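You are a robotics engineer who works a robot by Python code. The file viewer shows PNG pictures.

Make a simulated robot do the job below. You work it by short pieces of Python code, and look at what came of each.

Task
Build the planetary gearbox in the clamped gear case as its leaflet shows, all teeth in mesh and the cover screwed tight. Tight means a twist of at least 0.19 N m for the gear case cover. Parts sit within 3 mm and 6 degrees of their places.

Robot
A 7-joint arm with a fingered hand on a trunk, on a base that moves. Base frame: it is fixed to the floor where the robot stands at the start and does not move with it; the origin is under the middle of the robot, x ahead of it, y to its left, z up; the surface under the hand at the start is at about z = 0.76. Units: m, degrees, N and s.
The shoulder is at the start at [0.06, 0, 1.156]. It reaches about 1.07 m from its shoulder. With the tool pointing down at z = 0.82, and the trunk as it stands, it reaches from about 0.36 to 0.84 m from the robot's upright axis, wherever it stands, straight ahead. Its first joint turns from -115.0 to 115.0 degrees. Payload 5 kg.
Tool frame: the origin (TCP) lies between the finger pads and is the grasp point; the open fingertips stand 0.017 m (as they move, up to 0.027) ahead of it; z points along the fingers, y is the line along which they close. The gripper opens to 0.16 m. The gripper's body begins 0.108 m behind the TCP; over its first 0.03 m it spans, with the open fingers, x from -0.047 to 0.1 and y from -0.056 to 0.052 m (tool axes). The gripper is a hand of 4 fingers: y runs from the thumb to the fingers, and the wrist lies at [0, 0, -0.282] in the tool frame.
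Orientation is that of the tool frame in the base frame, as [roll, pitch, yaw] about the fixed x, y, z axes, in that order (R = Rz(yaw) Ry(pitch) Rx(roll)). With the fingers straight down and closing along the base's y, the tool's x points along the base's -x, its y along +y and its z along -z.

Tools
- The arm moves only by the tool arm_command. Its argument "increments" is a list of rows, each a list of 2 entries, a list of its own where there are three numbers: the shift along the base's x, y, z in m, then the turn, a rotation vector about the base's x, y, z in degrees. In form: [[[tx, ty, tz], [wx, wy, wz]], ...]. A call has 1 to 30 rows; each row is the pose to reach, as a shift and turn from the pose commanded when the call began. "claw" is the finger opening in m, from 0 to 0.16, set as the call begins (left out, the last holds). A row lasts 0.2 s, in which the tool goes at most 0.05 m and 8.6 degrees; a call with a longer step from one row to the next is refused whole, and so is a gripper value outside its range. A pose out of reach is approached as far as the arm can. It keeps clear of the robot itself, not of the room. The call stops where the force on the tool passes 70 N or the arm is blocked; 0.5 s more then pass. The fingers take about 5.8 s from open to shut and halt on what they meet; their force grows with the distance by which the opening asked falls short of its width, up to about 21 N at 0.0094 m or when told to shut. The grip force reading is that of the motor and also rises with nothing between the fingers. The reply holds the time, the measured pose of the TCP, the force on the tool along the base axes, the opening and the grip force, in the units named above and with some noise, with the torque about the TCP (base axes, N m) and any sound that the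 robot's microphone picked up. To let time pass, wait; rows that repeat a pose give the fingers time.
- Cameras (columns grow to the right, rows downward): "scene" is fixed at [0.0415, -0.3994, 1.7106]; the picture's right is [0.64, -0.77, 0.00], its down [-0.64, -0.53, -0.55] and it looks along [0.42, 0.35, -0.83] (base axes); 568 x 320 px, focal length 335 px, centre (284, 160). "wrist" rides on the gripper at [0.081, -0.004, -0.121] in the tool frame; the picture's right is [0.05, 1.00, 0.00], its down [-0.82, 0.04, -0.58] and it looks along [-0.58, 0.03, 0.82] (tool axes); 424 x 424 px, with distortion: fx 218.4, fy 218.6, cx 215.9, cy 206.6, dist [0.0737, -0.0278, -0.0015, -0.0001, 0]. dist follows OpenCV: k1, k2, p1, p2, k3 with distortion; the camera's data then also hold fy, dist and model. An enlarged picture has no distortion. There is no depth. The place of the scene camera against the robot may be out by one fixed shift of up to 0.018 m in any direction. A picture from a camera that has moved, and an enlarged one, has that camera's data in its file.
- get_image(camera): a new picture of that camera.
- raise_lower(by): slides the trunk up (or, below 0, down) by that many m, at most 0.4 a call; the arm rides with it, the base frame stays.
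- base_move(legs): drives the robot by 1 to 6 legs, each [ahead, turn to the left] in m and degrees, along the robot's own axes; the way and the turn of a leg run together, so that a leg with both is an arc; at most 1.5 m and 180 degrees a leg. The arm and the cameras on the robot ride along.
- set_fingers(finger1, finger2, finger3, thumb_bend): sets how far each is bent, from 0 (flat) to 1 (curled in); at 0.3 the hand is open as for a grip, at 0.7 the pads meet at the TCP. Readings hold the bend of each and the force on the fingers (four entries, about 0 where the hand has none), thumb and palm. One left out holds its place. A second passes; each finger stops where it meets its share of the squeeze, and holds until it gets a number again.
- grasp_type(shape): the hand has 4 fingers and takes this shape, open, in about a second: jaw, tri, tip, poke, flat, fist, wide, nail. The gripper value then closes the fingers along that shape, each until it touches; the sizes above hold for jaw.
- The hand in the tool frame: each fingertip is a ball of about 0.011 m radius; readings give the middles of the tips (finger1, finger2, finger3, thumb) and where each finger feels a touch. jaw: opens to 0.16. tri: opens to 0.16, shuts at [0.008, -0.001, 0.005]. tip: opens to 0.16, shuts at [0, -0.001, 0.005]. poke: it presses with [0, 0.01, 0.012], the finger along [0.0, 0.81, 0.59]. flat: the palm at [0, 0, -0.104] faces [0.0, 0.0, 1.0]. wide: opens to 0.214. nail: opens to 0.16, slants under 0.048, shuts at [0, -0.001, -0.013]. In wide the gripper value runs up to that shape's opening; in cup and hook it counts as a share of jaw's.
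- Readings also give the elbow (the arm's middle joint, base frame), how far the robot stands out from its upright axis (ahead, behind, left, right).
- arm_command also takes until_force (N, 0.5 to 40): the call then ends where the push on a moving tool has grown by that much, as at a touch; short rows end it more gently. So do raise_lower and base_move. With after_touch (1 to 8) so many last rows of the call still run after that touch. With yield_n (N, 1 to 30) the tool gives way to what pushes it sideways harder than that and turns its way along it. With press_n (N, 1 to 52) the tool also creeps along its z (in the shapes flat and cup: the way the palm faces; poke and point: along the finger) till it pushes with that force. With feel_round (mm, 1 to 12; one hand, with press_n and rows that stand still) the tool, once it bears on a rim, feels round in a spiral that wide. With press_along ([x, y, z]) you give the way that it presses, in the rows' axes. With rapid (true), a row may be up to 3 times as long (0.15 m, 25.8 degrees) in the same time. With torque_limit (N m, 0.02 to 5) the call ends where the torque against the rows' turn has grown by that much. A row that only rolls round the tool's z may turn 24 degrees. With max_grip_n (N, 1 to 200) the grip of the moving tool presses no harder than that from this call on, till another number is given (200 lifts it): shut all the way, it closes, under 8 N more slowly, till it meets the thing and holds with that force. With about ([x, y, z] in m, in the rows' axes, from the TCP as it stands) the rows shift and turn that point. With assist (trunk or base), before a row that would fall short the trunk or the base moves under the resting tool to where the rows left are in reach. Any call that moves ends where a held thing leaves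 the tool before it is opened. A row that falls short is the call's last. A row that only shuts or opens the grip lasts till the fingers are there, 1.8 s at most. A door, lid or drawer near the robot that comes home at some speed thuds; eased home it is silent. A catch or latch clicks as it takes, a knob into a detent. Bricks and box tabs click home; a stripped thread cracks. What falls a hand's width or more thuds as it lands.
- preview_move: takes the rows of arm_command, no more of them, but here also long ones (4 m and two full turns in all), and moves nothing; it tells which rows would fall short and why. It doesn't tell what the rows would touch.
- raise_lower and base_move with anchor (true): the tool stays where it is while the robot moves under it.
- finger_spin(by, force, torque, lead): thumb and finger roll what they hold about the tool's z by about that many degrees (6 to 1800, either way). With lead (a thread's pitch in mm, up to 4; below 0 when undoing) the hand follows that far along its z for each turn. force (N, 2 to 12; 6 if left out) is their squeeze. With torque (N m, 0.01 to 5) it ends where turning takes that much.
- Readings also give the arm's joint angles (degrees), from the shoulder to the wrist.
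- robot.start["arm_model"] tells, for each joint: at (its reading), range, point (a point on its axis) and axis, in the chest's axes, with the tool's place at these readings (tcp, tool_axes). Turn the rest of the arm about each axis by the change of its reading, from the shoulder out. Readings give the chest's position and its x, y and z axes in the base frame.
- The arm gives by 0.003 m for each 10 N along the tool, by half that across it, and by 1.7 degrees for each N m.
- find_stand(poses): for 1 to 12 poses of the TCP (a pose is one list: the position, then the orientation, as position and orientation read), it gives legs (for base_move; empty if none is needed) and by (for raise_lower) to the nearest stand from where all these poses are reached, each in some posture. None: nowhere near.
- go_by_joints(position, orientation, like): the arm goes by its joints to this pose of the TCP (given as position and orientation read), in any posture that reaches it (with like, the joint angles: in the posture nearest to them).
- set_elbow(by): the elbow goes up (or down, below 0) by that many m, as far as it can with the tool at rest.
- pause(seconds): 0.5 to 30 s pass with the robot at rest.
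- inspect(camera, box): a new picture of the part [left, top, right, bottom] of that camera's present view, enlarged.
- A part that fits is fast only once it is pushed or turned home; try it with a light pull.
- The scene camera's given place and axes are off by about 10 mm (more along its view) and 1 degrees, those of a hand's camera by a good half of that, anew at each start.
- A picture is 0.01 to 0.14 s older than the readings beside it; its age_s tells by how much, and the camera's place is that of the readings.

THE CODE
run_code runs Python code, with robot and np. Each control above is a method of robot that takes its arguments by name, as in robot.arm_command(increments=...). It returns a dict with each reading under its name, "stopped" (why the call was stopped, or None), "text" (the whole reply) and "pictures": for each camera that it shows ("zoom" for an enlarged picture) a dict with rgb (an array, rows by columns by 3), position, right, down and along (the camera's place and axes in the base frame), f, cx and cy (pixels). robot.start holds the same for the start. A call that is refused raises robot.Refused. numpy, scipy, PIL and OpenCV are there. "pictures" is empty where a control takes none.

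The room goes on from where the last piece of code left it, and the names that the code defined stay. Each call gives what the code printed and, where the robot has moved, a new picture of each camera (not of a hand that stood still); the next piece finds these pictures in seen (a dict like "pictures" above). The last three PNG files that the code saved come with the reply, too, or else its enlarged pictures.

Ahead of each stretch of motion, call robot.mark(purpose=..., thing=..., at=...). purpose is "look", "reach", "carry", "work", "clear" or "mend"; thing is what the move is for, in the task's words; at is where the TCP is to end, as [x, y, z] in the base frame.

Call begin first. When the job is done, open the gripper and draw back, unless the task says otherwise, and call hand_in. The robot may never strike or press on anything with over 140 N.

Request:
begin()

```text
The code runs in /workdir/runs/start0.
t: 0.0
position: [0.4295, -0.1164, 1.1195]
orientation: [180.0, 0.0, -180.0]
ft_force: [0.3, 0.1, 0.3]
moment: [0.0, -0.04, -0.01]
grip_width: 0.16
finger_force: 0.0
shape: jaw
bend: [0.3, 0.3, 0.3, 0.3]
finger forces: [0.1, 0.1, 0.0, 0.1, 0.1, 0.0]
fingertips: [[0.0302, 0.089, 0.0068], [-0.0001, 0.0899, 0.0063], [-0.0294, 0.0899, 0.007], [-0.0003, -0.0927, 0.0025]]
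joint angles: [-3.9, -3.2, -20.8, 120.0, -22.0, 74.2, -127.0]
elbow: [0.0767, -0.0145, 1.5423]
trunk travel left (down, up): [-0.765, 0.225]
robot x, y, heading: [-0.0003, 0.0011, 0.3]
stands out: [0.495, 0.302, 0.345, 0.345]
chest position: [-0.0006, -0.0004, 1.1551]
chest axes: [[1.0, 0.0, 0.0], [0.0, 1.0, 0.0], [0.0, 0.0, 1.0]]
at 0 s; pictures: scene, wrist
```

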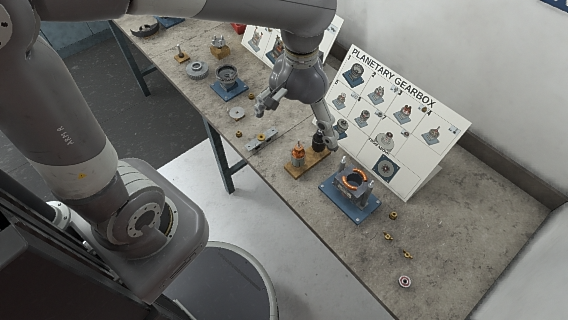

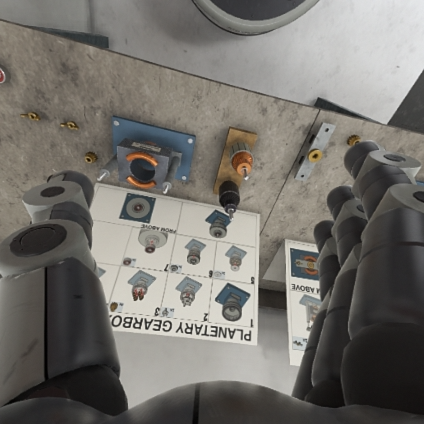

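```python
from PIL import Image
import cv2
def save(p,name):
    Image.fromarray(p['rgb']).save(name)
def insp(cam,box,name):
    r=robot.inspect(camera=cam,box=box)
    p=r['pictures']['zoom']
    save(p,name)
    return p
print(robot.start.keys())
print(robot.start['arm_model'])
for c,p in robot.start['pictures'].items():
    print(c,{k:v for k,v in p.items() if k!='rgb'})
a=insp('scene',[320,40,480,200],'a.png')
b=insp('wrist',[85,180,265,360],'b.png')
c=insp('scene',[120,0,300,160],'c.png')
print(a['rgb'].shape,{k:v for k,v in a.items() if k!='rgb'})
```

```text
dict_keys(['stopped', 'text', 't', 'position', 'orientation', 'ft_force', 'moment', 'grip_width', 'finger_force', 'shape', 'bend', 'finger forces', 'fingertips', 'joint angles', 'elbow', 'trunk travel left (down, up)', 'robot x, y, heading', 'stands out', 'chest position', 'chest axes', 'pictures', 'arm_model'])
{'at': [-3.9, -3.16, -20.82, 120.01, -21.97, 74.17, -127.01], 'range': [[-112.0, 112.0], [-18.0, 155.0], [-147.0, 147.0], [2.0, 147.0], [-164.0, 164.0], [-164.0, 164.0], [-172.0, 172.0]], 'point': [[0.06, 0.0, -0.0999], [0.06, 0.0, 0.0001], [0.0536, -0.0005, 0.116], [0.0764, -0.013, 0.3884], [0.201, -0.0504, 0.3664], [0.4295, -0.1172, 0.2448], [0.4295, -0.1172, 0.1748]], 'axis': [[0.0, 0.0, -1.0], [-0.0681, 0.9977, 0.0], [-0.0551, -0.0038, 0.9985], [0.2904, 0.9567, 0.0196], [0.8548, -0.2501, -0.4548], [0.5214, 0.6914, -0.5001], [0.0, 0.0001, -1.0]], 'slides': [False, False, False, False, False, False, False], 'tcp': [0.4295, -0.1172, -0.0369], 'tool_axes': [[-1.0, 0.0001, 0.0], [0.0001, 1.0, 0.0001], [0.0, 0.0001, -1.0]]}
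scene {'position': array([ 0.0415, -0.3994,  1.7106]), 'right': array([ 0.6402, -0.7682,  0.    ]), 'down': array([-0.6414, -0.5346, -0.5503]), 'along': array([ 0.4228,  0.3523, -0.835 ]), 'f': 335.3, 'cx': 284.0, 'cy': 160.0, 'age_s': 0.029}
wrist {'position': array([ 0.3482, -0.1208,  1.2417]), 'right': array([-0.0513,  0.9987,  0.0011]), 'down': array([0.8155, 0.0412, 0.5772]), 'along': array([ 0.5765,  0.0306, -0.8166]), 'f': 218.4, 'cx': 215.9, 'cy': 206.6, 'fy': 218.6, 'dist': array([ 0.0737, -0.0278, -0.0015, -0.0001,  0.    ]), 'model': 'radial', 'age_s': 0.03}
(320, 568, 3) {'position': array([ 0.0415, -0.3994,  1.7106]), 'right': array([ 0.6402, -0.7682,  0.    ]), 'down': array([-0.6414, -0.5346, -0.5503]), 'along': array([ 0.4228,  0.3523, -0.835 ]), 'f': 670.6, 'cx': 52.0, 'cy': 240.0, 'age_s': 0.029}
at 0 s; pictures: a.png, b.png, c.png
```

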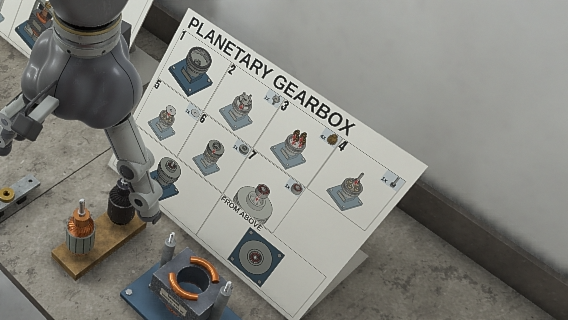

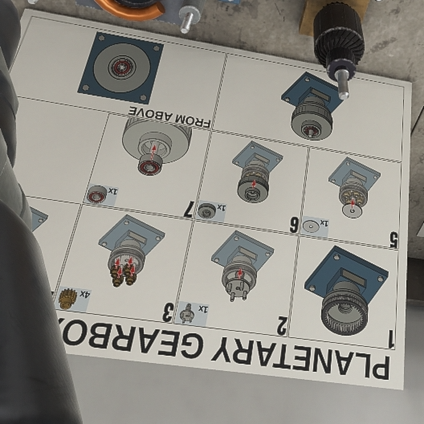

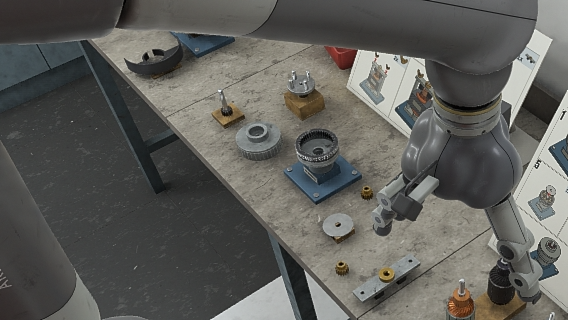

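```python
def mosaic(cam,boxes,name,cols=2,rot=False,scale=1):
    ims=[]
    for b in boxes:
        p=robot.inspect(camera=cam,box=b)['pictures']['zoom']
        im=p['rgb']
        if rot: im=im[::-1,::-1]
        if scale!=1: im=cv2.resize(im,None,fx=scale,fy=scale,interpolation=cv2.INTER_CUBIC)
        ims.append(im)
    while len(ims)%cols: ims.append(np.zeros_like(ims[0]))
    Image.fromarray(np.vstack([np.hstack(ims[i:i+cols]) for i in range(0,len(ims),cols)])).save(name)
mosaic('wrist',[[207,275,257,325],[162,270,212,320],[112,265,162,315],[212,238,257,283],[172,232,217,277],[128,220,178,270]],'a.png',3,True,1.4)
mosaic('wrist',[[110,182,165,237],[195,200,245,250],[80,250,130,300]],'b.png',3,True,1.4)
mosaic('scene',[[340,55,420,100],[365,80,445,125],[395,105,475,150],[350,125,430,185]],'c.png',2,False,1.4)
```

```text
at 0 s; pictures: a.png, b.png, c.png
```

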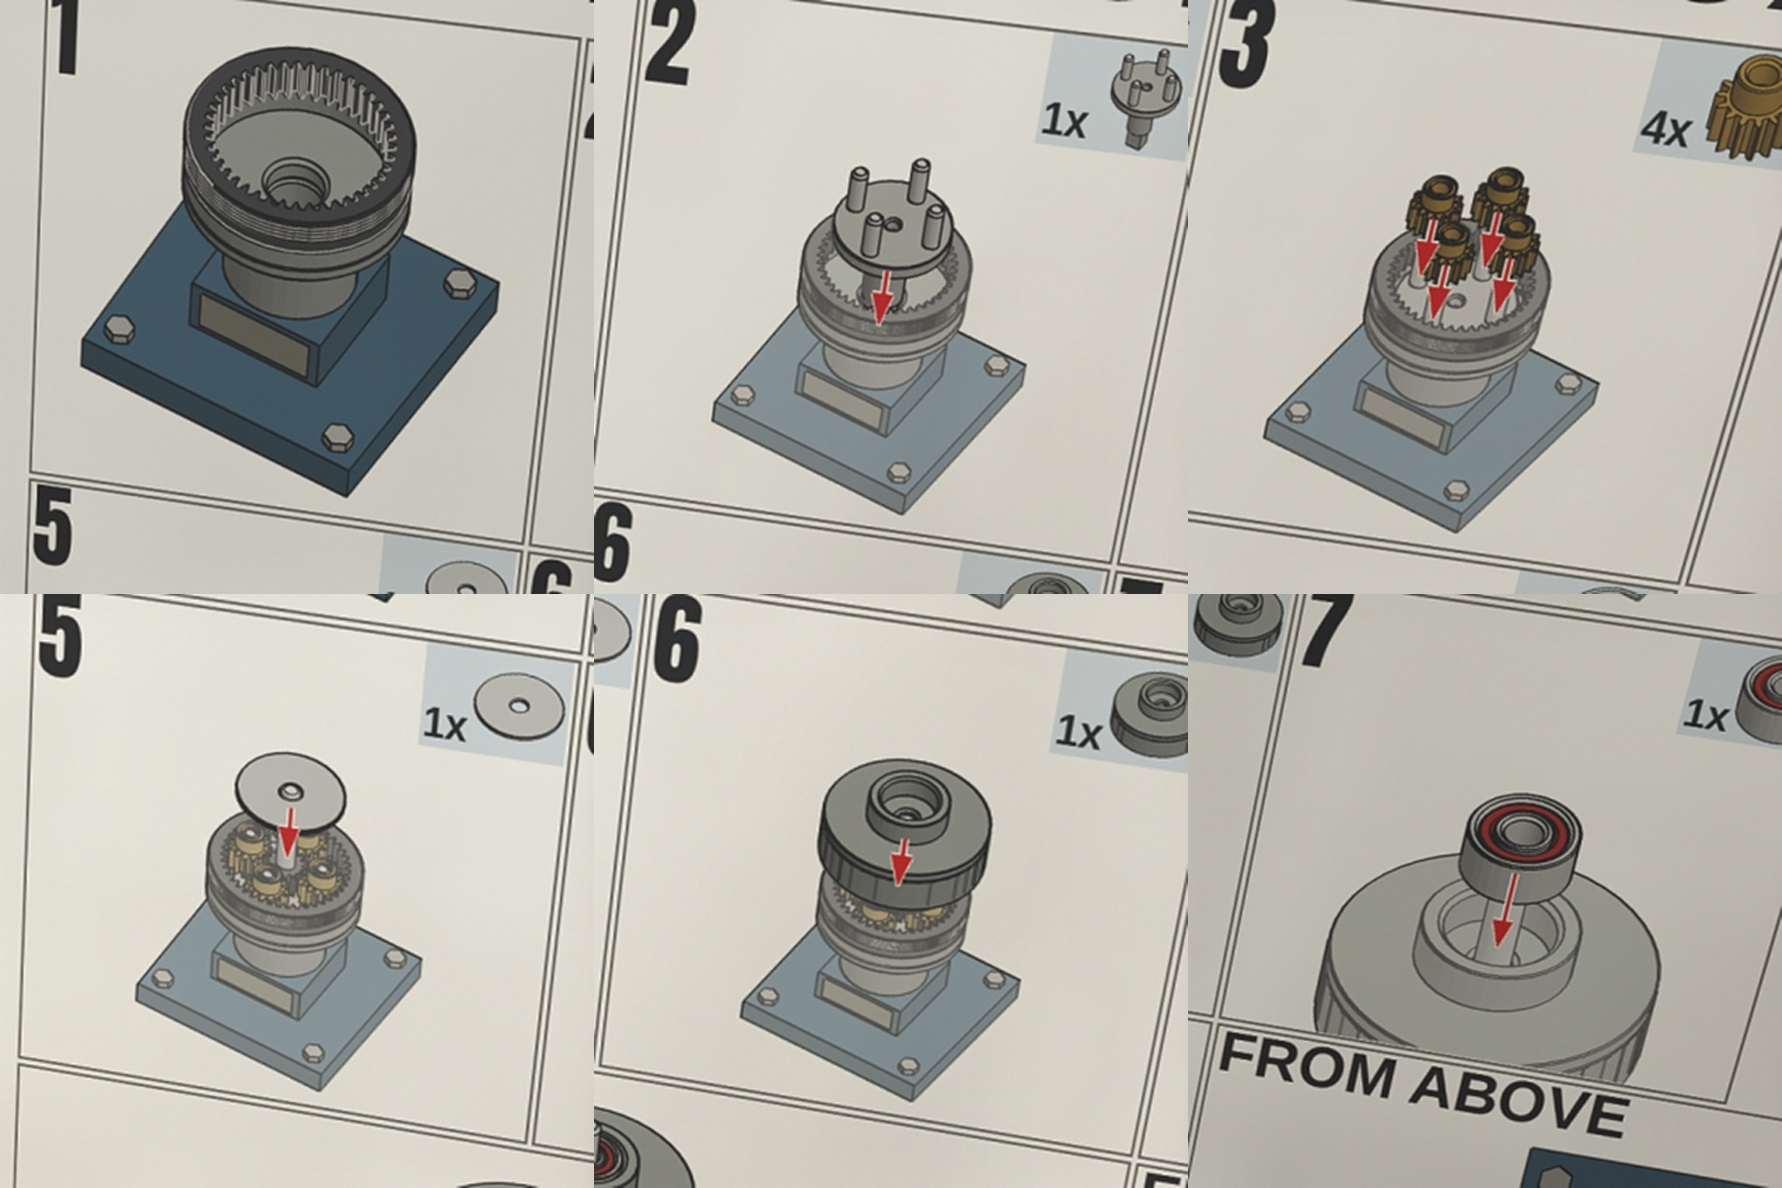

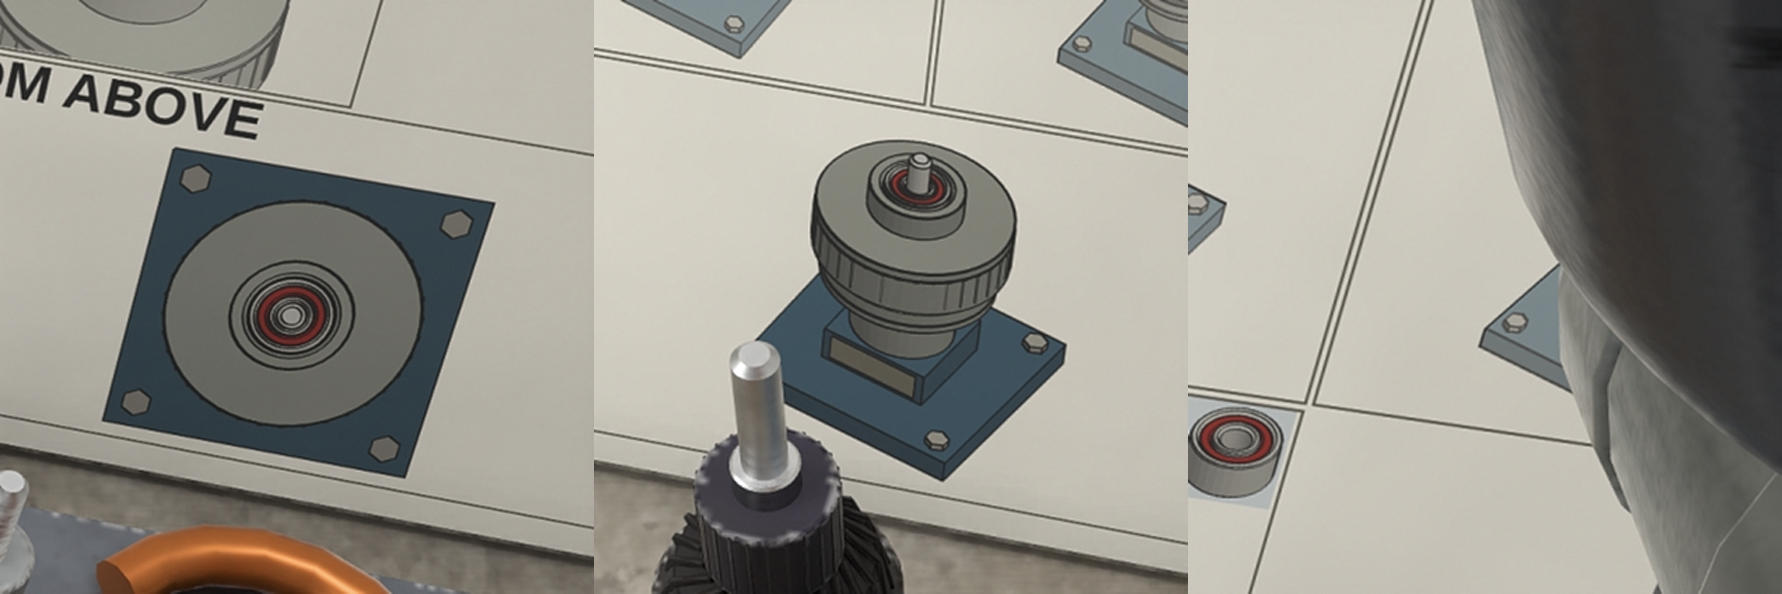

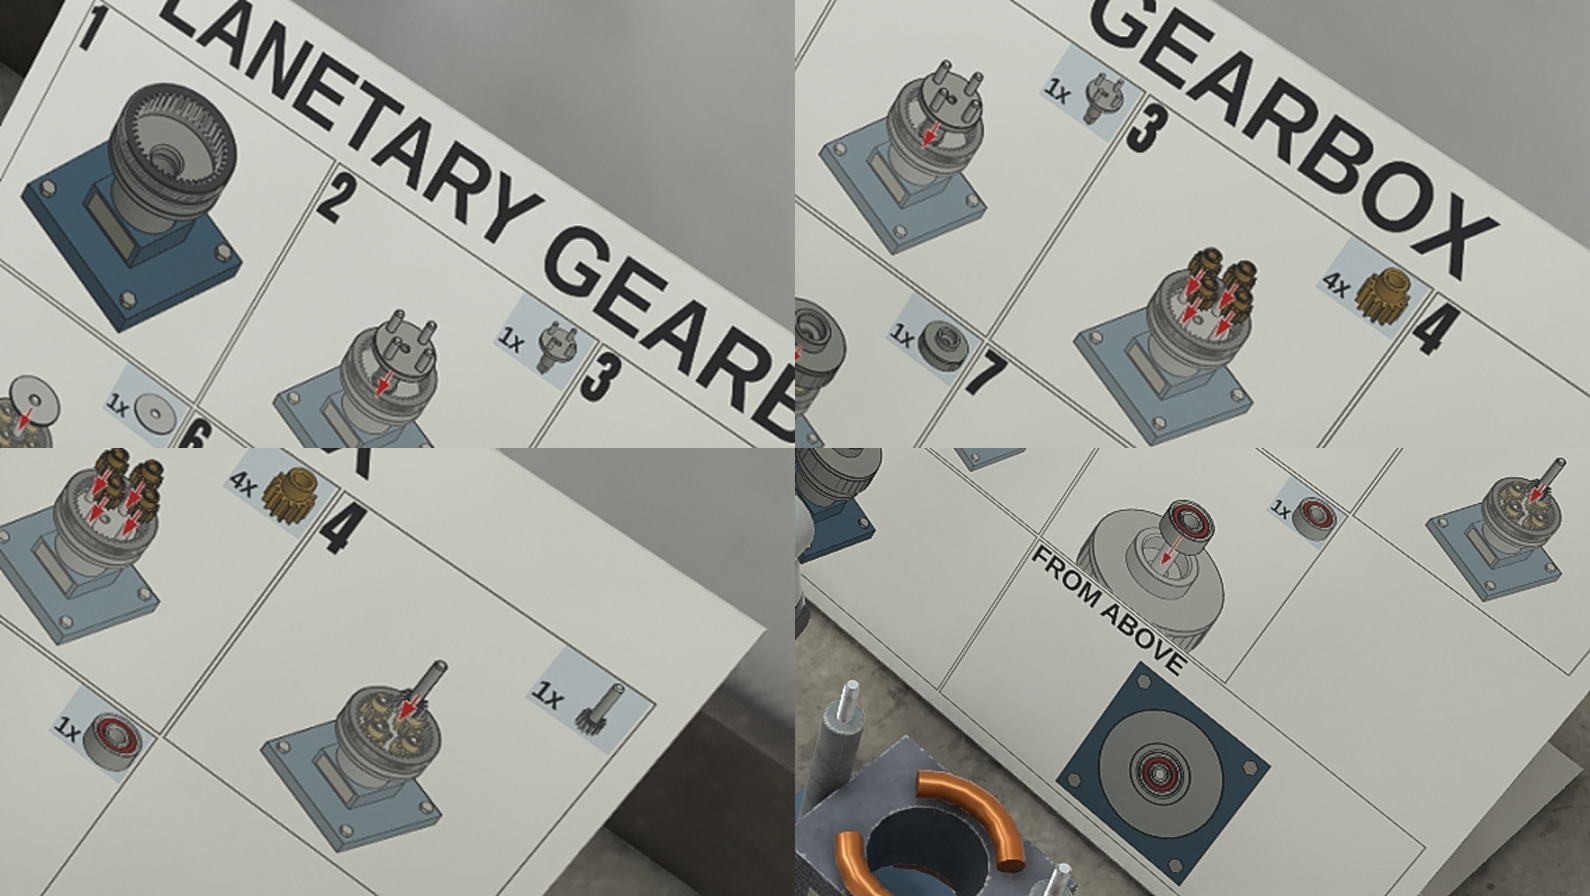

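```python
mosaic('scene',[[160,30,255,84],[190,55,285,109],[215,100,310,154],[360,200,455,254],[360,245,455,299],[130,0,225,54]],'a.png',2,False,1.4)
mosaic('wrist',[[0,55,70,125],[40,105,110,175],[300,115,370,185]],'b.png',3,True,1.4)
mosaic('scene',[[225,10,320,64],[225,50,320,104],[270,120,365,174],[300,160,395,214]],'c.png',2,False,1.4)
```

```text
at 0 s; pictures: a.png, b.png, c.png
```

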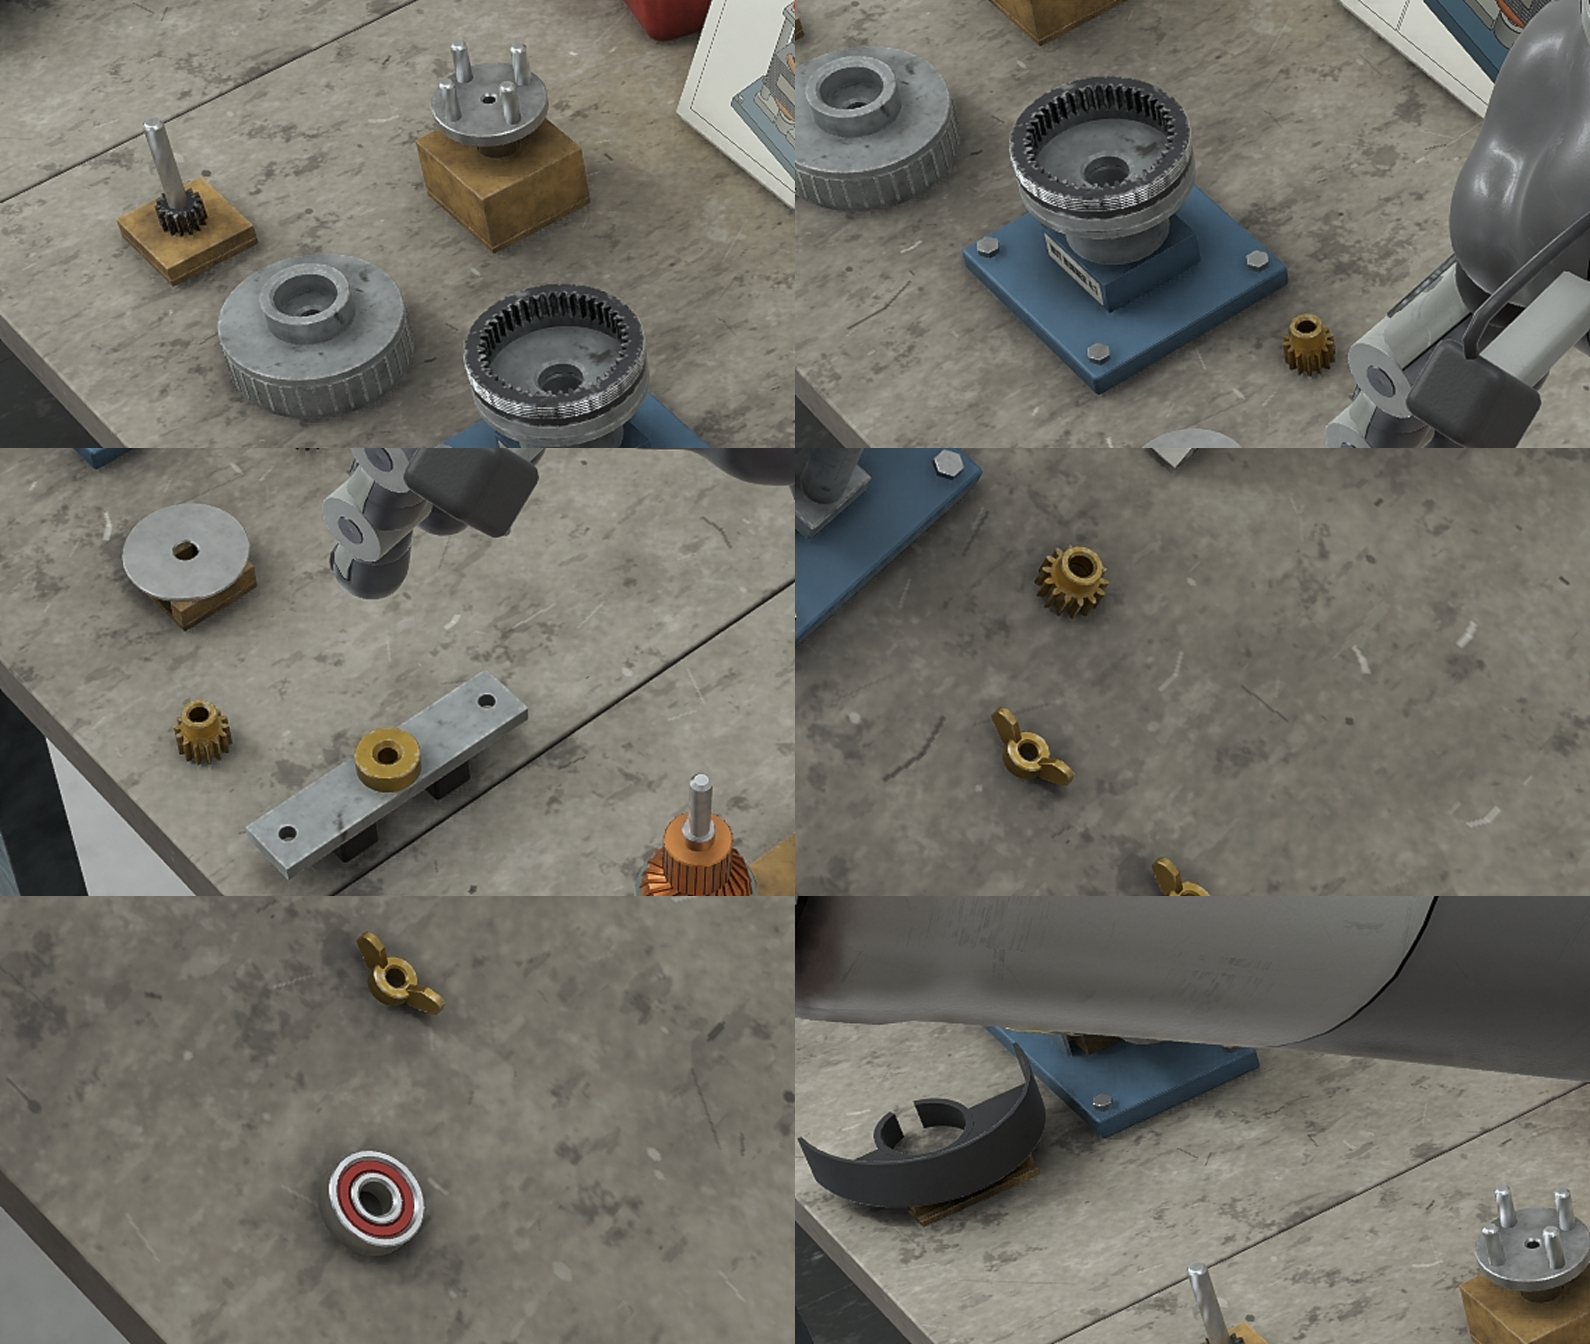

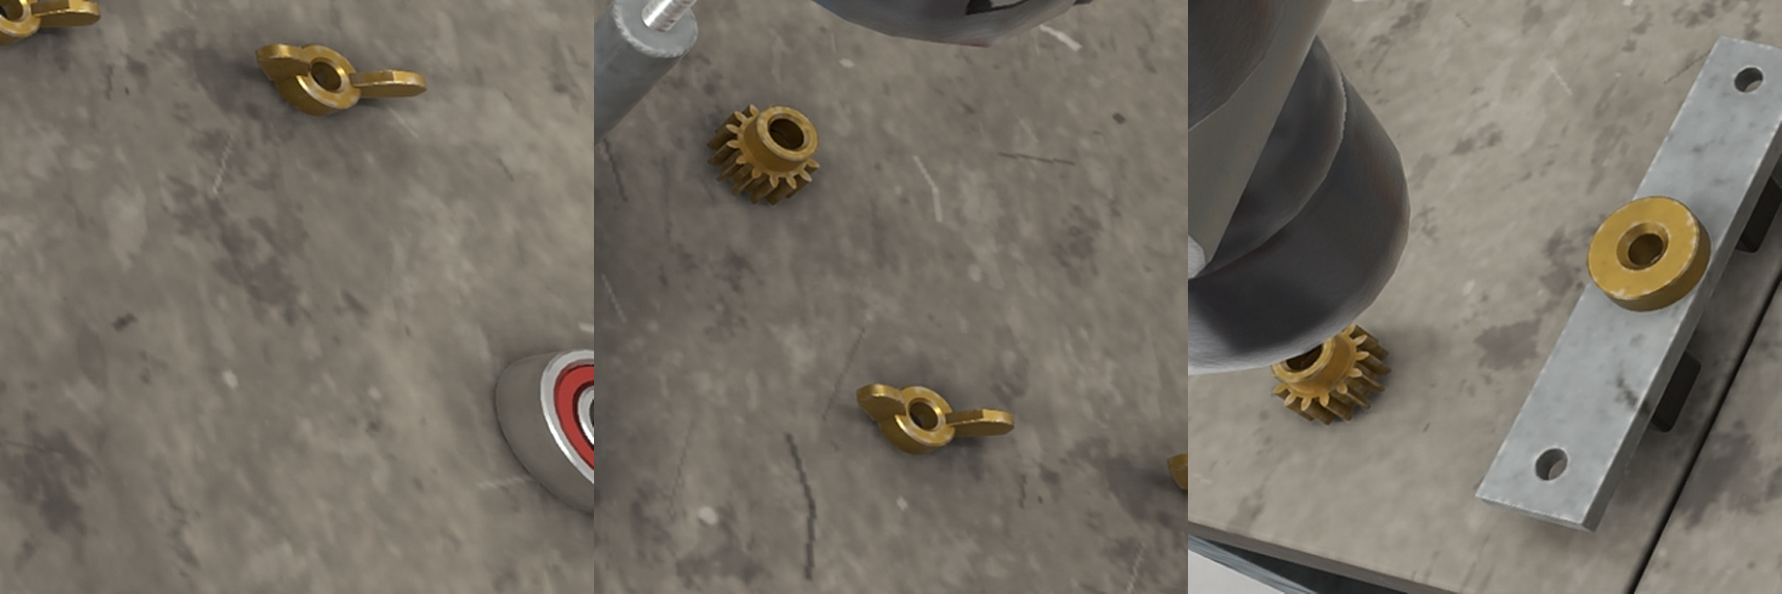

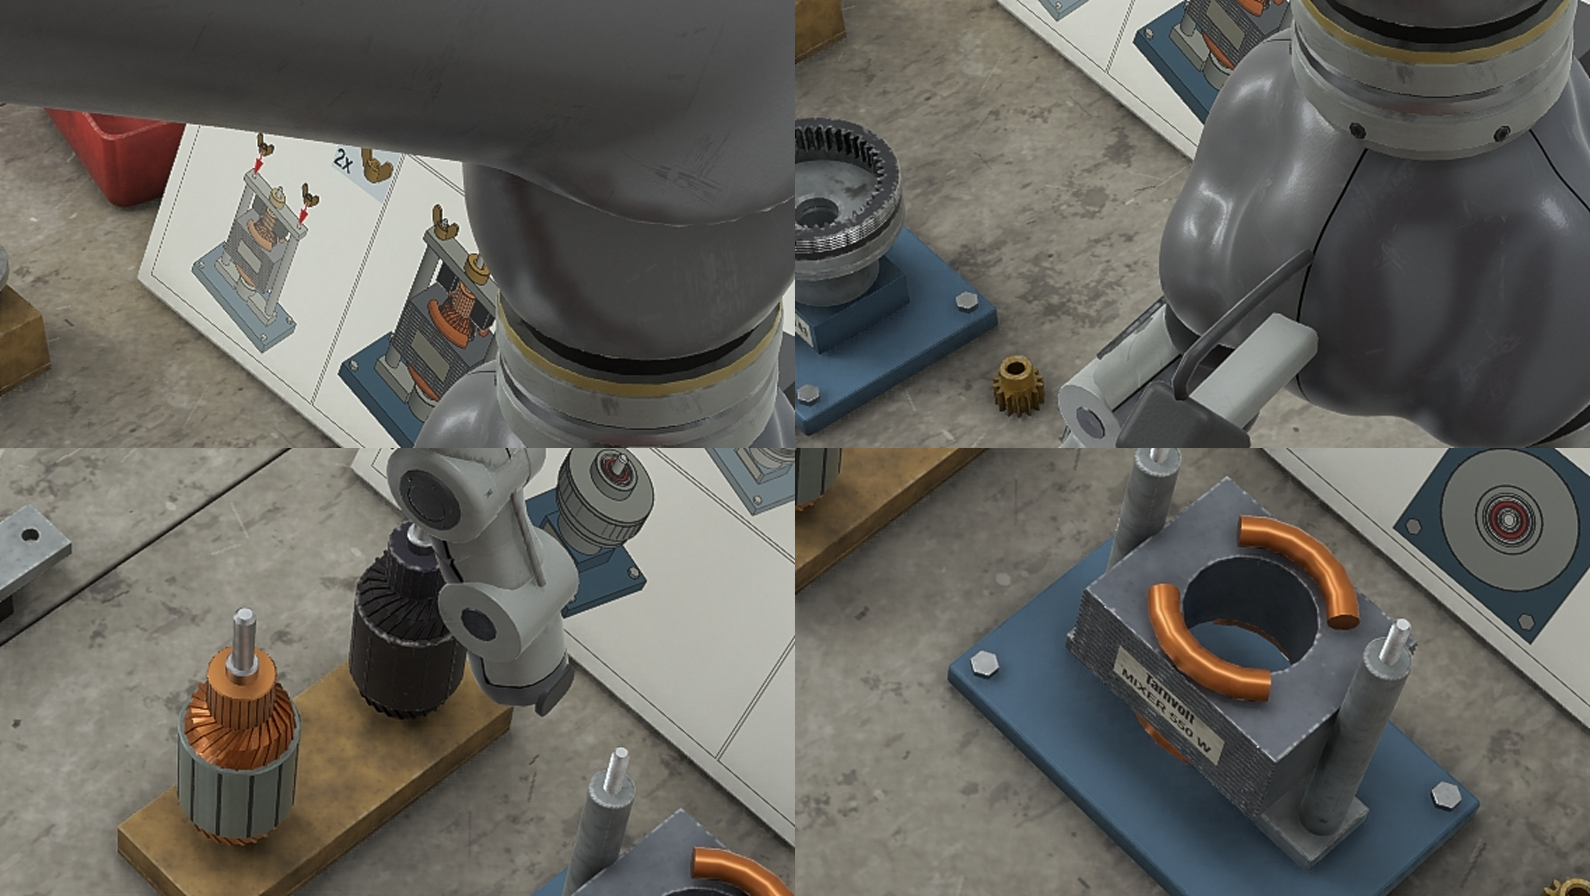

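```python
from scipy.spatial.transform import Rotation as Rot
def ray(p,u,v):
    if 'dist' in p and p.get('dist') is not None:
        K=np.array([[p['f'],0,p['cx']],[0,p.get('fy',p['f']),p['cy']],[0,0,1]])
        x,y=cv2.undistortPoints(np.array([[[u,v]]],float),K,np.array(p['dist']))[0,0]
    else:
        x=(u-p['cx'])/p['f'];y=(v-p['cy'])/p.get('fy',p['f'])
    d=np.array(p['along'])+x*np.array(p['right'])+y*np.array(p['down'])
    return np.array(p['position']),d/np.linalg.norm(d)
def onz(p,u,v,z):
    o,d=ray(p,u,v);return o+d*(z-o[2])/d[2]
def tri(rs):
    A=np.zeros((3,3));b=np.zeros(3)
    for o,d in rs:
        M=np.eye(3)-np.outer(d,d);A+=M;b+=M@o
    x=np.linalg.solve(A,b)
    return x,[np.linalg.norm(np.cross(x-o,d)) for o,d in rs]
def proj(p,X):
    X=np.atleast_2d(X)-np.array(p['position'])
    c=np.stack([X@p['right'],X@p['down'],X@p['along']],1)
    if 'dist' in p and p.get('dist') is not None:
        K=np.array([[p['f'],0,p['cx']],[0,p.get('fy',p['f']),p['cy']],[0,0,1]])
        return cv2.projectPoints(c,np.zeros(3),np.zeros(3),K,np.array(p['dist']))[0][:,0]
    return np.stack([p['cx']+p['f']*c[:,0]/c[:,2],p['cy']+p.get('fy',p['f'])*c[:,1]/c[:,2]],1)
np.set_printoptions(precision=4,suppress=True)
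S0=robot.start['pictures']['scene'];W0=robot.start['pictures']['wrist']
k=95/795.2
def sp(box,u,v): return (box[0]+u*k,(box[1]+box[3])/2+(v-224)*k)
pts={'sun top':(sp([160,30,255,84],153,124),.83),'sun gear':(sp([160,30,255,84],181,215),.78),
'carrier':(sp([160,30,255,84],489,99),.81),'cover':(sp([160,30,255,84],303,290),.795),'case':(sp([190,55,285,109],1100-795,137),.83),
'p1':(sp([190,55,285,109],1306-795,324),.78),'washer':(sp([215,100,310,154],186,550-448),.78),'p2':(sp([215,100,310,154],198,712-448),.78),
'p3':(sp([360,200,455,254],1083-795,565-448),.78),'brg':(sp([360,245,455,299],376,1198-896),.772),
'plateA':(sp([190,55,285,109],988-795,245),.775),'plateB':(sp([190,55,285,109],1099-795,351),.775),'plateC':(sp([190,55,285,109],1257-795,258),.775),
}
for n,((u,v),z) in pts.items(): print(n,onz(S0,u,v,z))
kw=70/594
print(tri([ray(S0,*pts['p3'][0]),ray(W0,110-(786-594)*kw,175-131*kw)]))
print(tri([ray(S0,*sp([215,100,310,154],386,754-448)),ray(W0,370-(1644-1188)*kw,185-247*kw)]))
for u,v in [(241,43),(272,68),(406,202),(330,140),(205,115),(395,318),(110,22)]: print(onz(S0,u,v,.76))
```

```text
sun top [0.6421 0.6603 0.83  ]
sun gear [0.639  0.6553 0.78  ]
carrier [0.7761 0.5702 0.81  ]
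cover [0.631  0.5516 0.795 ]
case [0.6567 0.3985 0.83  ]
p1 [0.6643 0.2834 0.78  ]
washer [0.5634 0.2588 0.78  ]
p2 [0.5019 0.192  0.78  ]
p3 [ 0.5752 -0.3864  0.78  ]
brg [ 0.4242 -0.5067  0.772 ]
plateA [0.6096 0.4363 0.775 ]
plateB [0.5948 0.348  0.775 ]
plateC [0.6841 0.3336 0.775 ]
(array([ 0.5609, -0.3859,  0.7948]), [np.float64(0.005047911570091315), np.float64(0.005047911570091532)])
(array([0.5018, 0.0787, 0.8449]), [np.float64(0.0016580932666372635), np.float64(0.0016580932666371373)])
[0.8761 0.5429 0.76  ]
[0.8418 0.3323 0.76  ]
[ 0.6466 -0.3933  0.76  ]
[ 0.6919 -0.069   0.76  ]
[0.4887 0.3562 0.76  ]
[ 0.3303 -0.5331  0.76  ]
[0.5954 1.1174 0.76  ]
at 0 s; pictures: none, as the robot has not moved
```

```python
import time
t=time.time()
p=robot.inspect(camera='wrist',box=[40,105,110,175])
print(time.time()-t,p['text'],{k:v for k,v in p['pictures']['zoom'].items() if k!='rgb'})
p=robot.inspect(camera='wrist',box=[0,0,212,212])
print({k:v for k,v in p['pictures']['zoom'].items() if k!='rgb'})
D=[180,0,180]
poses=[[.776,.57,.84]+D,[.657,.40,.84]+D,[.64,.66,.83]+D,[.50,.19,.78]+D,[.57,-.386,.78]+D,[.424,-.507,.78]+D]
print(robot.find_stand(poses=poses)['text'])
print(robot.find_stand(poses=poses[:4])['text'])
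print([m for m in dir(robot) if not m.startswith('_')])
```

```text
0.527815580368042 6.21 times; it has an f, cx and cy of its own {'position': array([ 0.3482, -0.1208,  1.2417]), 'right': array([-0.0513,  0.9987,  0.0011]), 'down': array([0.8155, 0.0412, 0.5772]), 'along': array([ 0.5765,  0.0306, -0.8166]), 'f': 1356.6, 'cx': 1059.2, 'cy': 612.2, 'age_s': 0.03}
{'position': array([ 0.3482, -0.1208,  1.2417]), 'right': array([-0.0513,  0.9987,  0.0011]), 'down': array([0.8155, 0.0412, 0.5772]), 'along': array([ 0.5765,  0.0306, -0.8166]), 'f': 456.0, 'cx': 431.6, 'cy': 412.3, 'age_s': 0.03}
legs: [[0.0, 11.3], [0.3824, 0.0], [0.0, -11.3]]
by: 0.2
legs: [[0.0, 63.4], [0.3354, 0.0], [0.0, -63.4]]
by: 0.0
['Refused', 'start']
at 0 s; pictures: scene, wrist, 031_zoom.png, 032_zoom.png
```

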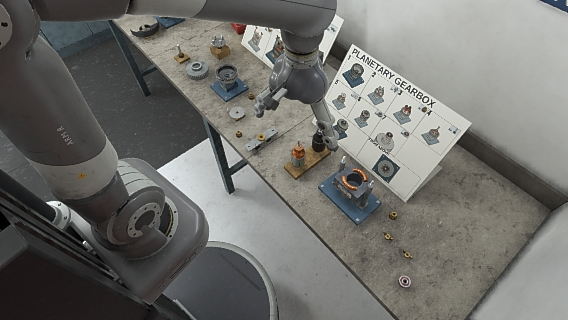

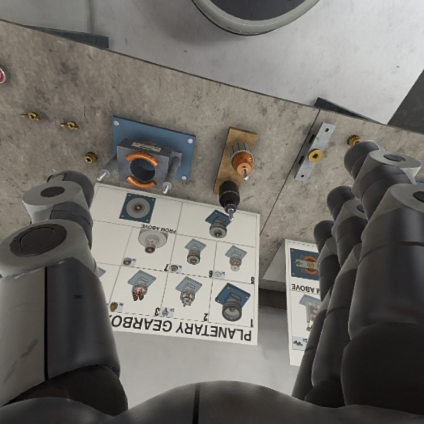

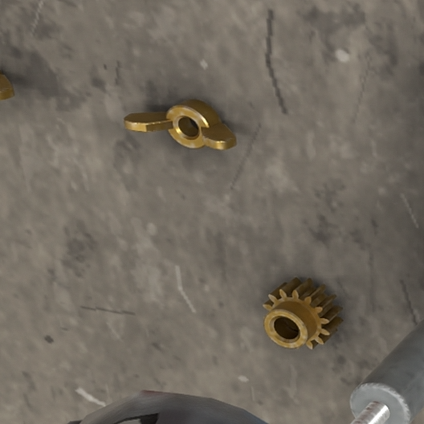

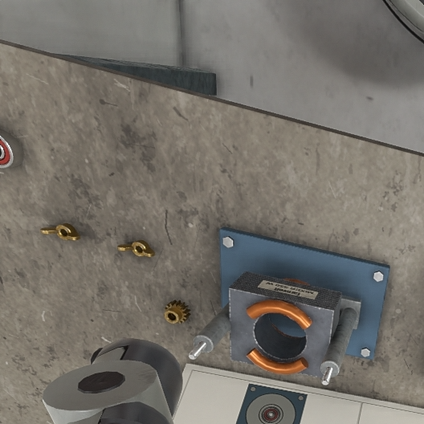

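```python
import pickle
PICS={}
def zoom(cam,box):
    return robot.inspect(camera=cam,box=[float(b) for b in box])['pictures']['zoom']
def hires(cam,box,tile,name=None,f=None):
    """tile: tile width in source px; returns one pinhole mosaic"""
    l,t,r,b=box
    tw=tile; th=tile if cam=='wrist' else tile*320/568
    nx=max(1,int(np.ceil((r-l-tw)/(tw*.92)))+1);ny=max(1,int(np.ceil((b-t-th)/(th*.92)))+1)
    ts=[]
    for y in (np.linspace(t,b-th,ny) if ny>1 else [t]):
        for x in (np.linspace(l,r-tw,nx) if nx>1 else [l]):
            ts.append(zoom(cam,[round(x),round(y),round(x+tw),round(y+th)]))
    if f is None: f=min(q['f'] for q in ts)
    H,W=ts[0]['rgb'].shape[:2]
    x0=min(-q['cx']/q['f'] for q in ts);x1=max((W-q['cx'])/q['f'] for q in ts)
    y0=min(-q['cy']/q['f'] for q in ts);y1=max((H-q['cy'])/q['f'] for q in ts)
    w=int((x1-x0)*f);h=int((y1-y0)*f);cx=-x0*f;cy=-y0*f
    acc=np.zeros((h,w,3),np.float32);wt=np.zeros((h,w),np.float32)
    m=np.minimum.outer(np.minimum(np.arange(H),np.arange(H)[::-1]),np.minimum(np.arange(W),np.arange(W)[::-1])).astype(np.float32)
    m=np.clip(m-1,0,15)
    for q in ts:
        s=f/q['f']
        A=np.array([[s,0,cx-s*(q['cx']-.5)],[0,s,cy-s*(q['cy']-.5)]])
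        mm=cv2.warpAffine(m,A,(w,h));acc+=cv2.warpAffine(q['rgb'].astype(np.float32),A,(w,h),flags=cv2.INTER_CUBIC)*mm[...,None];wt+=mm
    im=np.clip(acc/np.maximum(wt,1e-6)[...,None],0,255).astype(np.uint8)
    p={k:np.mean([q[k] for q in ts],0) for k in('position','right','down','along')}
    p.update(rgb=im,f=f,cx=cx,cy=cy,spread=np.ptp([q['position'] for q in ts],axis=0))
    if name: PICS[name]=p
    return p
t=time.time()
w0=hires('wrist',[0,0,424,300],110,'w0');print(time.time()-t,w0['rgb'].shape,w0['spread'])
s0=hires('scene',[130,0,470,310],120,'s0');print(time.time()-t,s0['rgb'].shape)
save(w0,'a.png');save(s0,'b.png')
AM=robot.start['arm_model']
def fk(q):
    T=np.eye(4)
    for i in range(7):
        R=Rot.from_rotvec(np.array(AM['axis'][i])*np.radians(q[i]-AM['at'][i])).as_matrix();pt=np.array(AM['point'][i])
        M=np.eye(4);M[:3,:3]=R;M[:3,3]=pt-R@pt;T=T@M
    return T[:3,:3]@AM['tcp']+T[:3,3],T[:3,:3]@np.array(AM['tool_axes']).T
P=np.array(AM['point']);print(np.linalg.norm(P[3]-P[1]),np.linalg.norm(P[5]-P[3]))
print(onz(S0,230,192,0),onz(S0,143,85,0),onz(S0,277,300,.25),onz(W0,255,35,.25),onz(W0,105,42,0),onz(W0,320,100,0))
```

```text
9.38148546218872 (1132, 1589, 3) [0. 0. 0.]
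18.59368872642517 (1458, 1603, 3)
0.38886353647520105 0.39516858427764723
[0.5397 0.4197 0.    ] [0.7553 1.5107 0.    ] [ 0.2358 -0.2003  0.25  ] [0.3092 0.0153 0.25  ] [ 0.3615 -0.6097  0.    ] [0.538  0.4195 0.    ]
at 0 s; pictures: a.png, b.png
```

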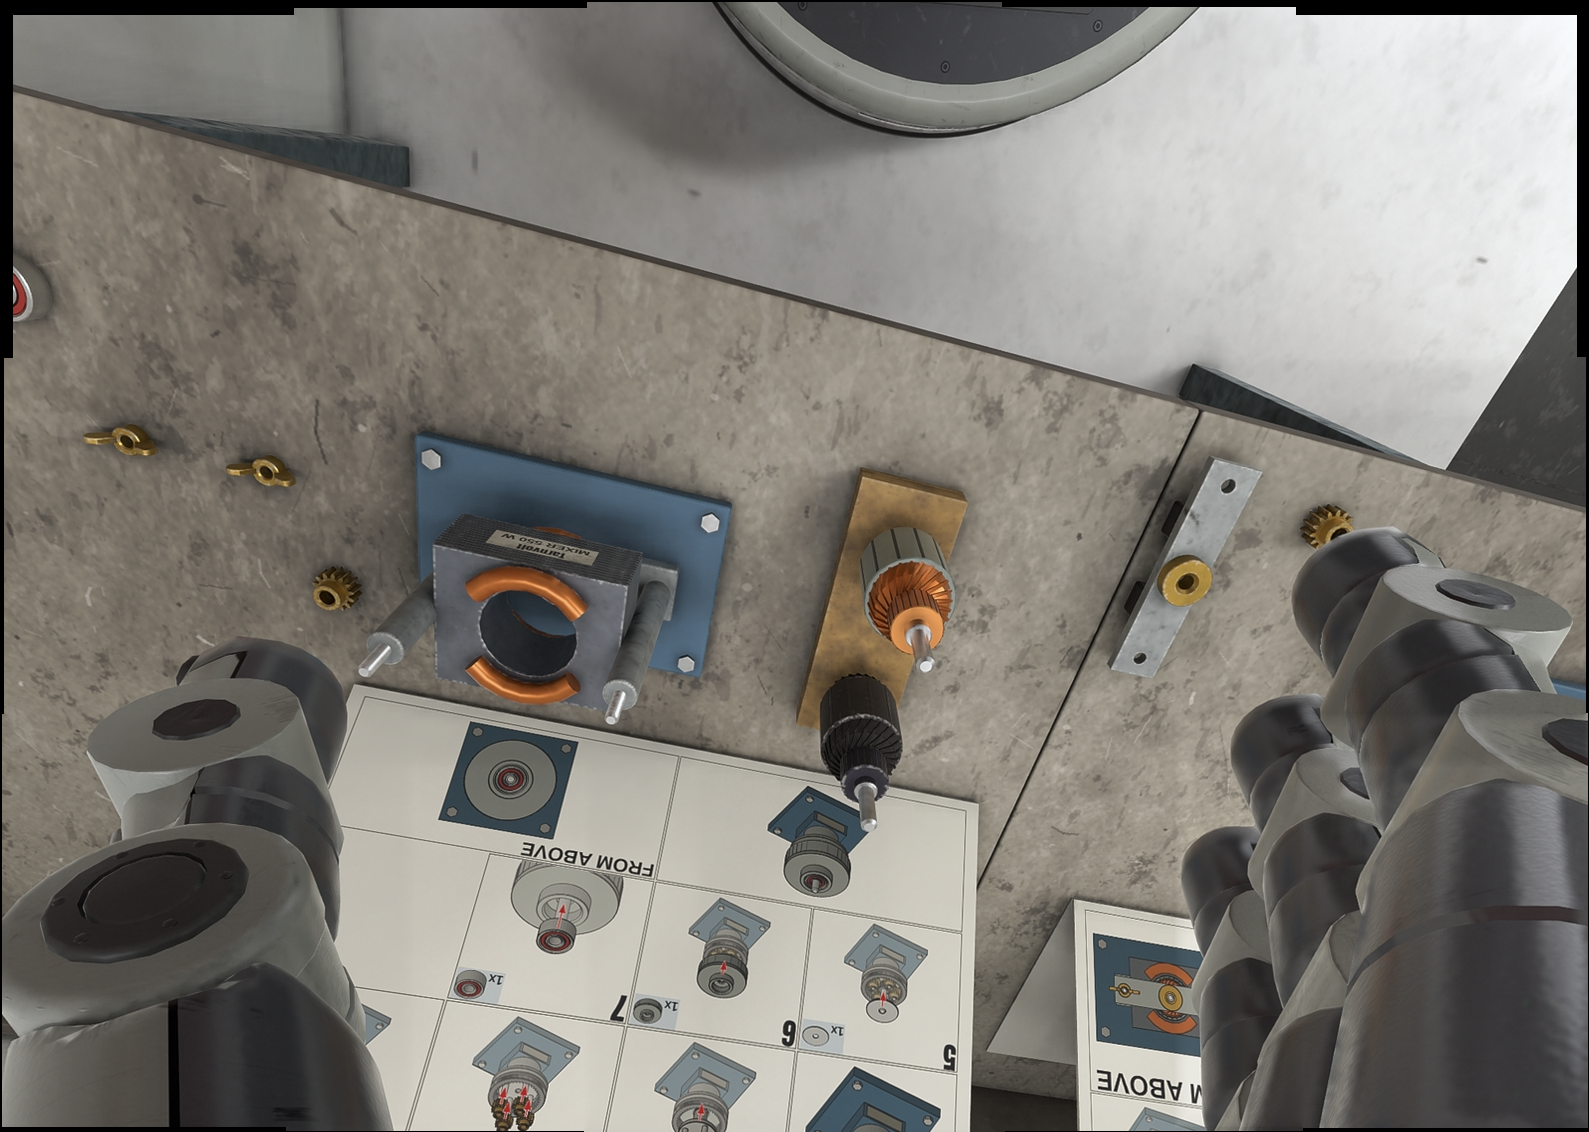

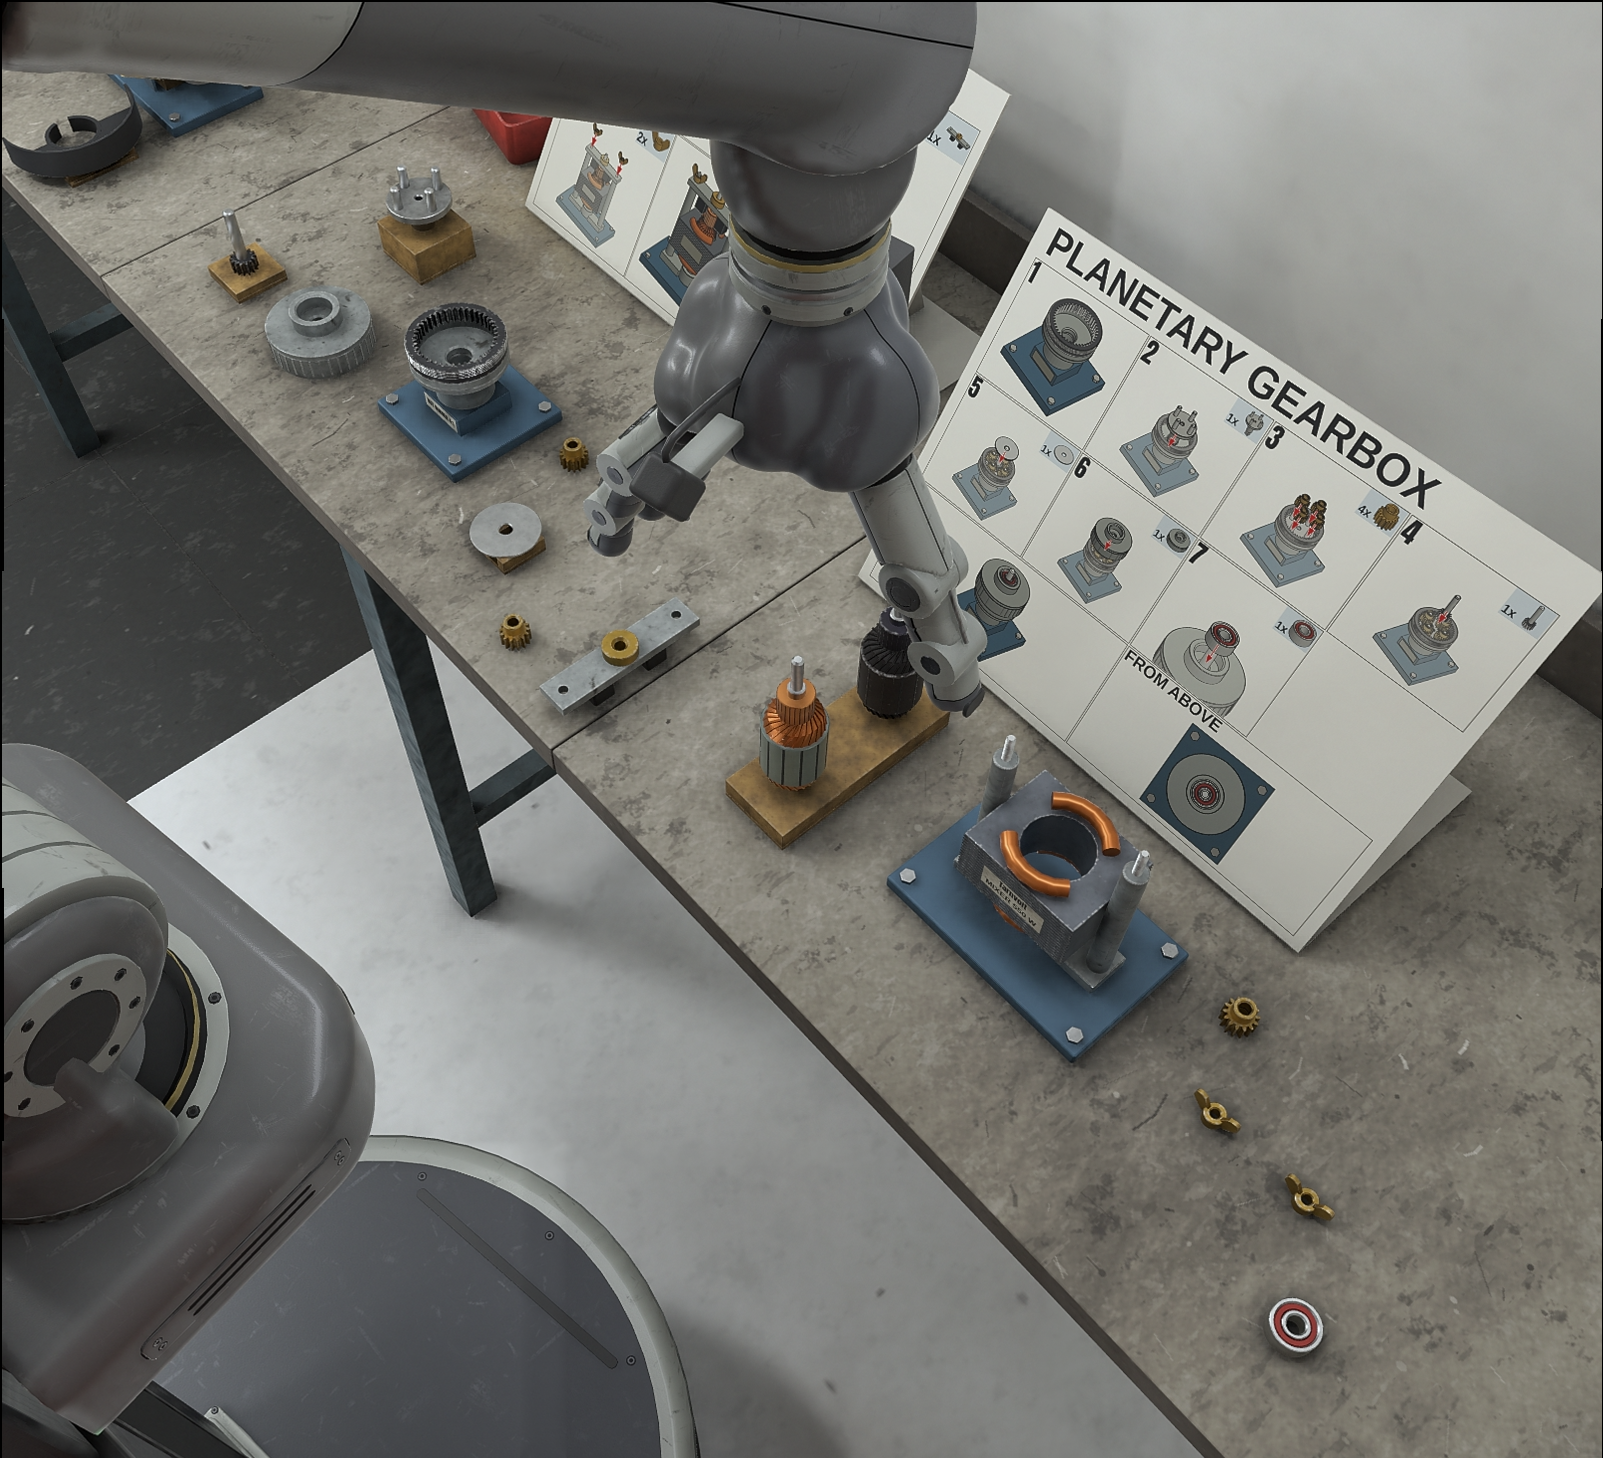

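```python
robot.mark(purpose='reach',thing='planet carrier',at=[0.53,0.074,1.12])
r=robot.base_move(legs=[[0,62],[0.215,0],[0,-62]])
print(r['text'])
for c,p in r['pictures'].items():
    print(c,{k:v for k,v in p.items() if k!='rgb'})
```

```text
t: 7.0
position: [0.5318, 0.0712, 1.1187]
orientation: [-179.9, 0.0, -179.7]
ft_force: [-0.2, 0.1, 0.3]
moment: [0.02, -0.02, -0.01]
grip_width: 0.16
finger_force: 0.1
shape: jaw
bend: [0.3, 0.3, 0.3, 0.3]
finger forces: [0.0, 0.1, 0.1, 0.0, 0.1, 0.1]
fingertips: [[0.0301, 0.0901, 0.006], [0.0001, 0.0898, 0.0054], [-0.0302, 0.091, 0.0062], [-0.0003, -0.0927, 0.0025]]
joint angles: [-3.9, -3.2, -20.8, 120.1, -21.9, 74.1, -127.0]
elbow: [0.1792, 0.1723, 1.5469]
trunk travel left (down, up): [-0.765, 0.225]
robot x, y, heading: [0.1036, 0.1869, 0.4]
stands out: [0.495, 0.302, 0.345, 0.345]
chest position: [0.1013, 0.1858, 1.1562]
chest axes: [[1.0, 0.0055, -0.0001], [-0.0055, 1.0, -0.0001], [0.0001, 0.0001, 1.0]]
at 7 s; pictures: scene, wrist
```

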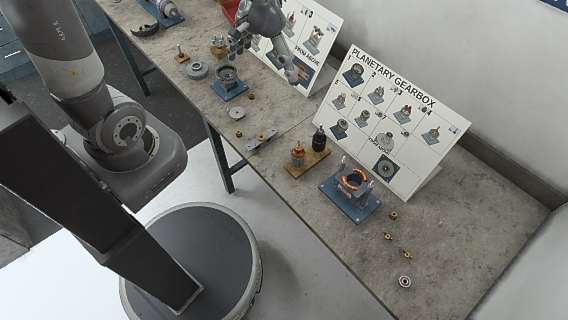

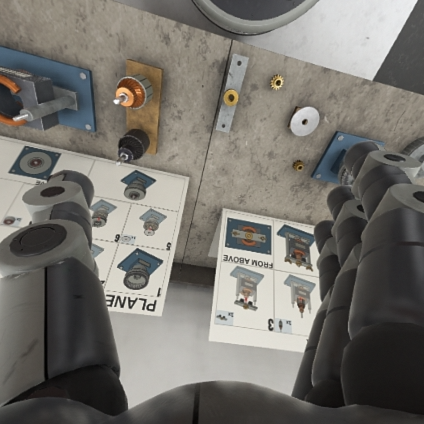

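```python
w1=hires('wrist',[0,0,424,300],110,'w1')
s1=hires('scene',[95,0,345,150],100,'s1')
s1b=hires('scene',[370,100,568,320],120,'s1b')
save(w1,'a.png');save(s1,'b.png');save(s1b,'c.png')
```

```text
at 7 s; pictures: a.png, b.png, c.png
```

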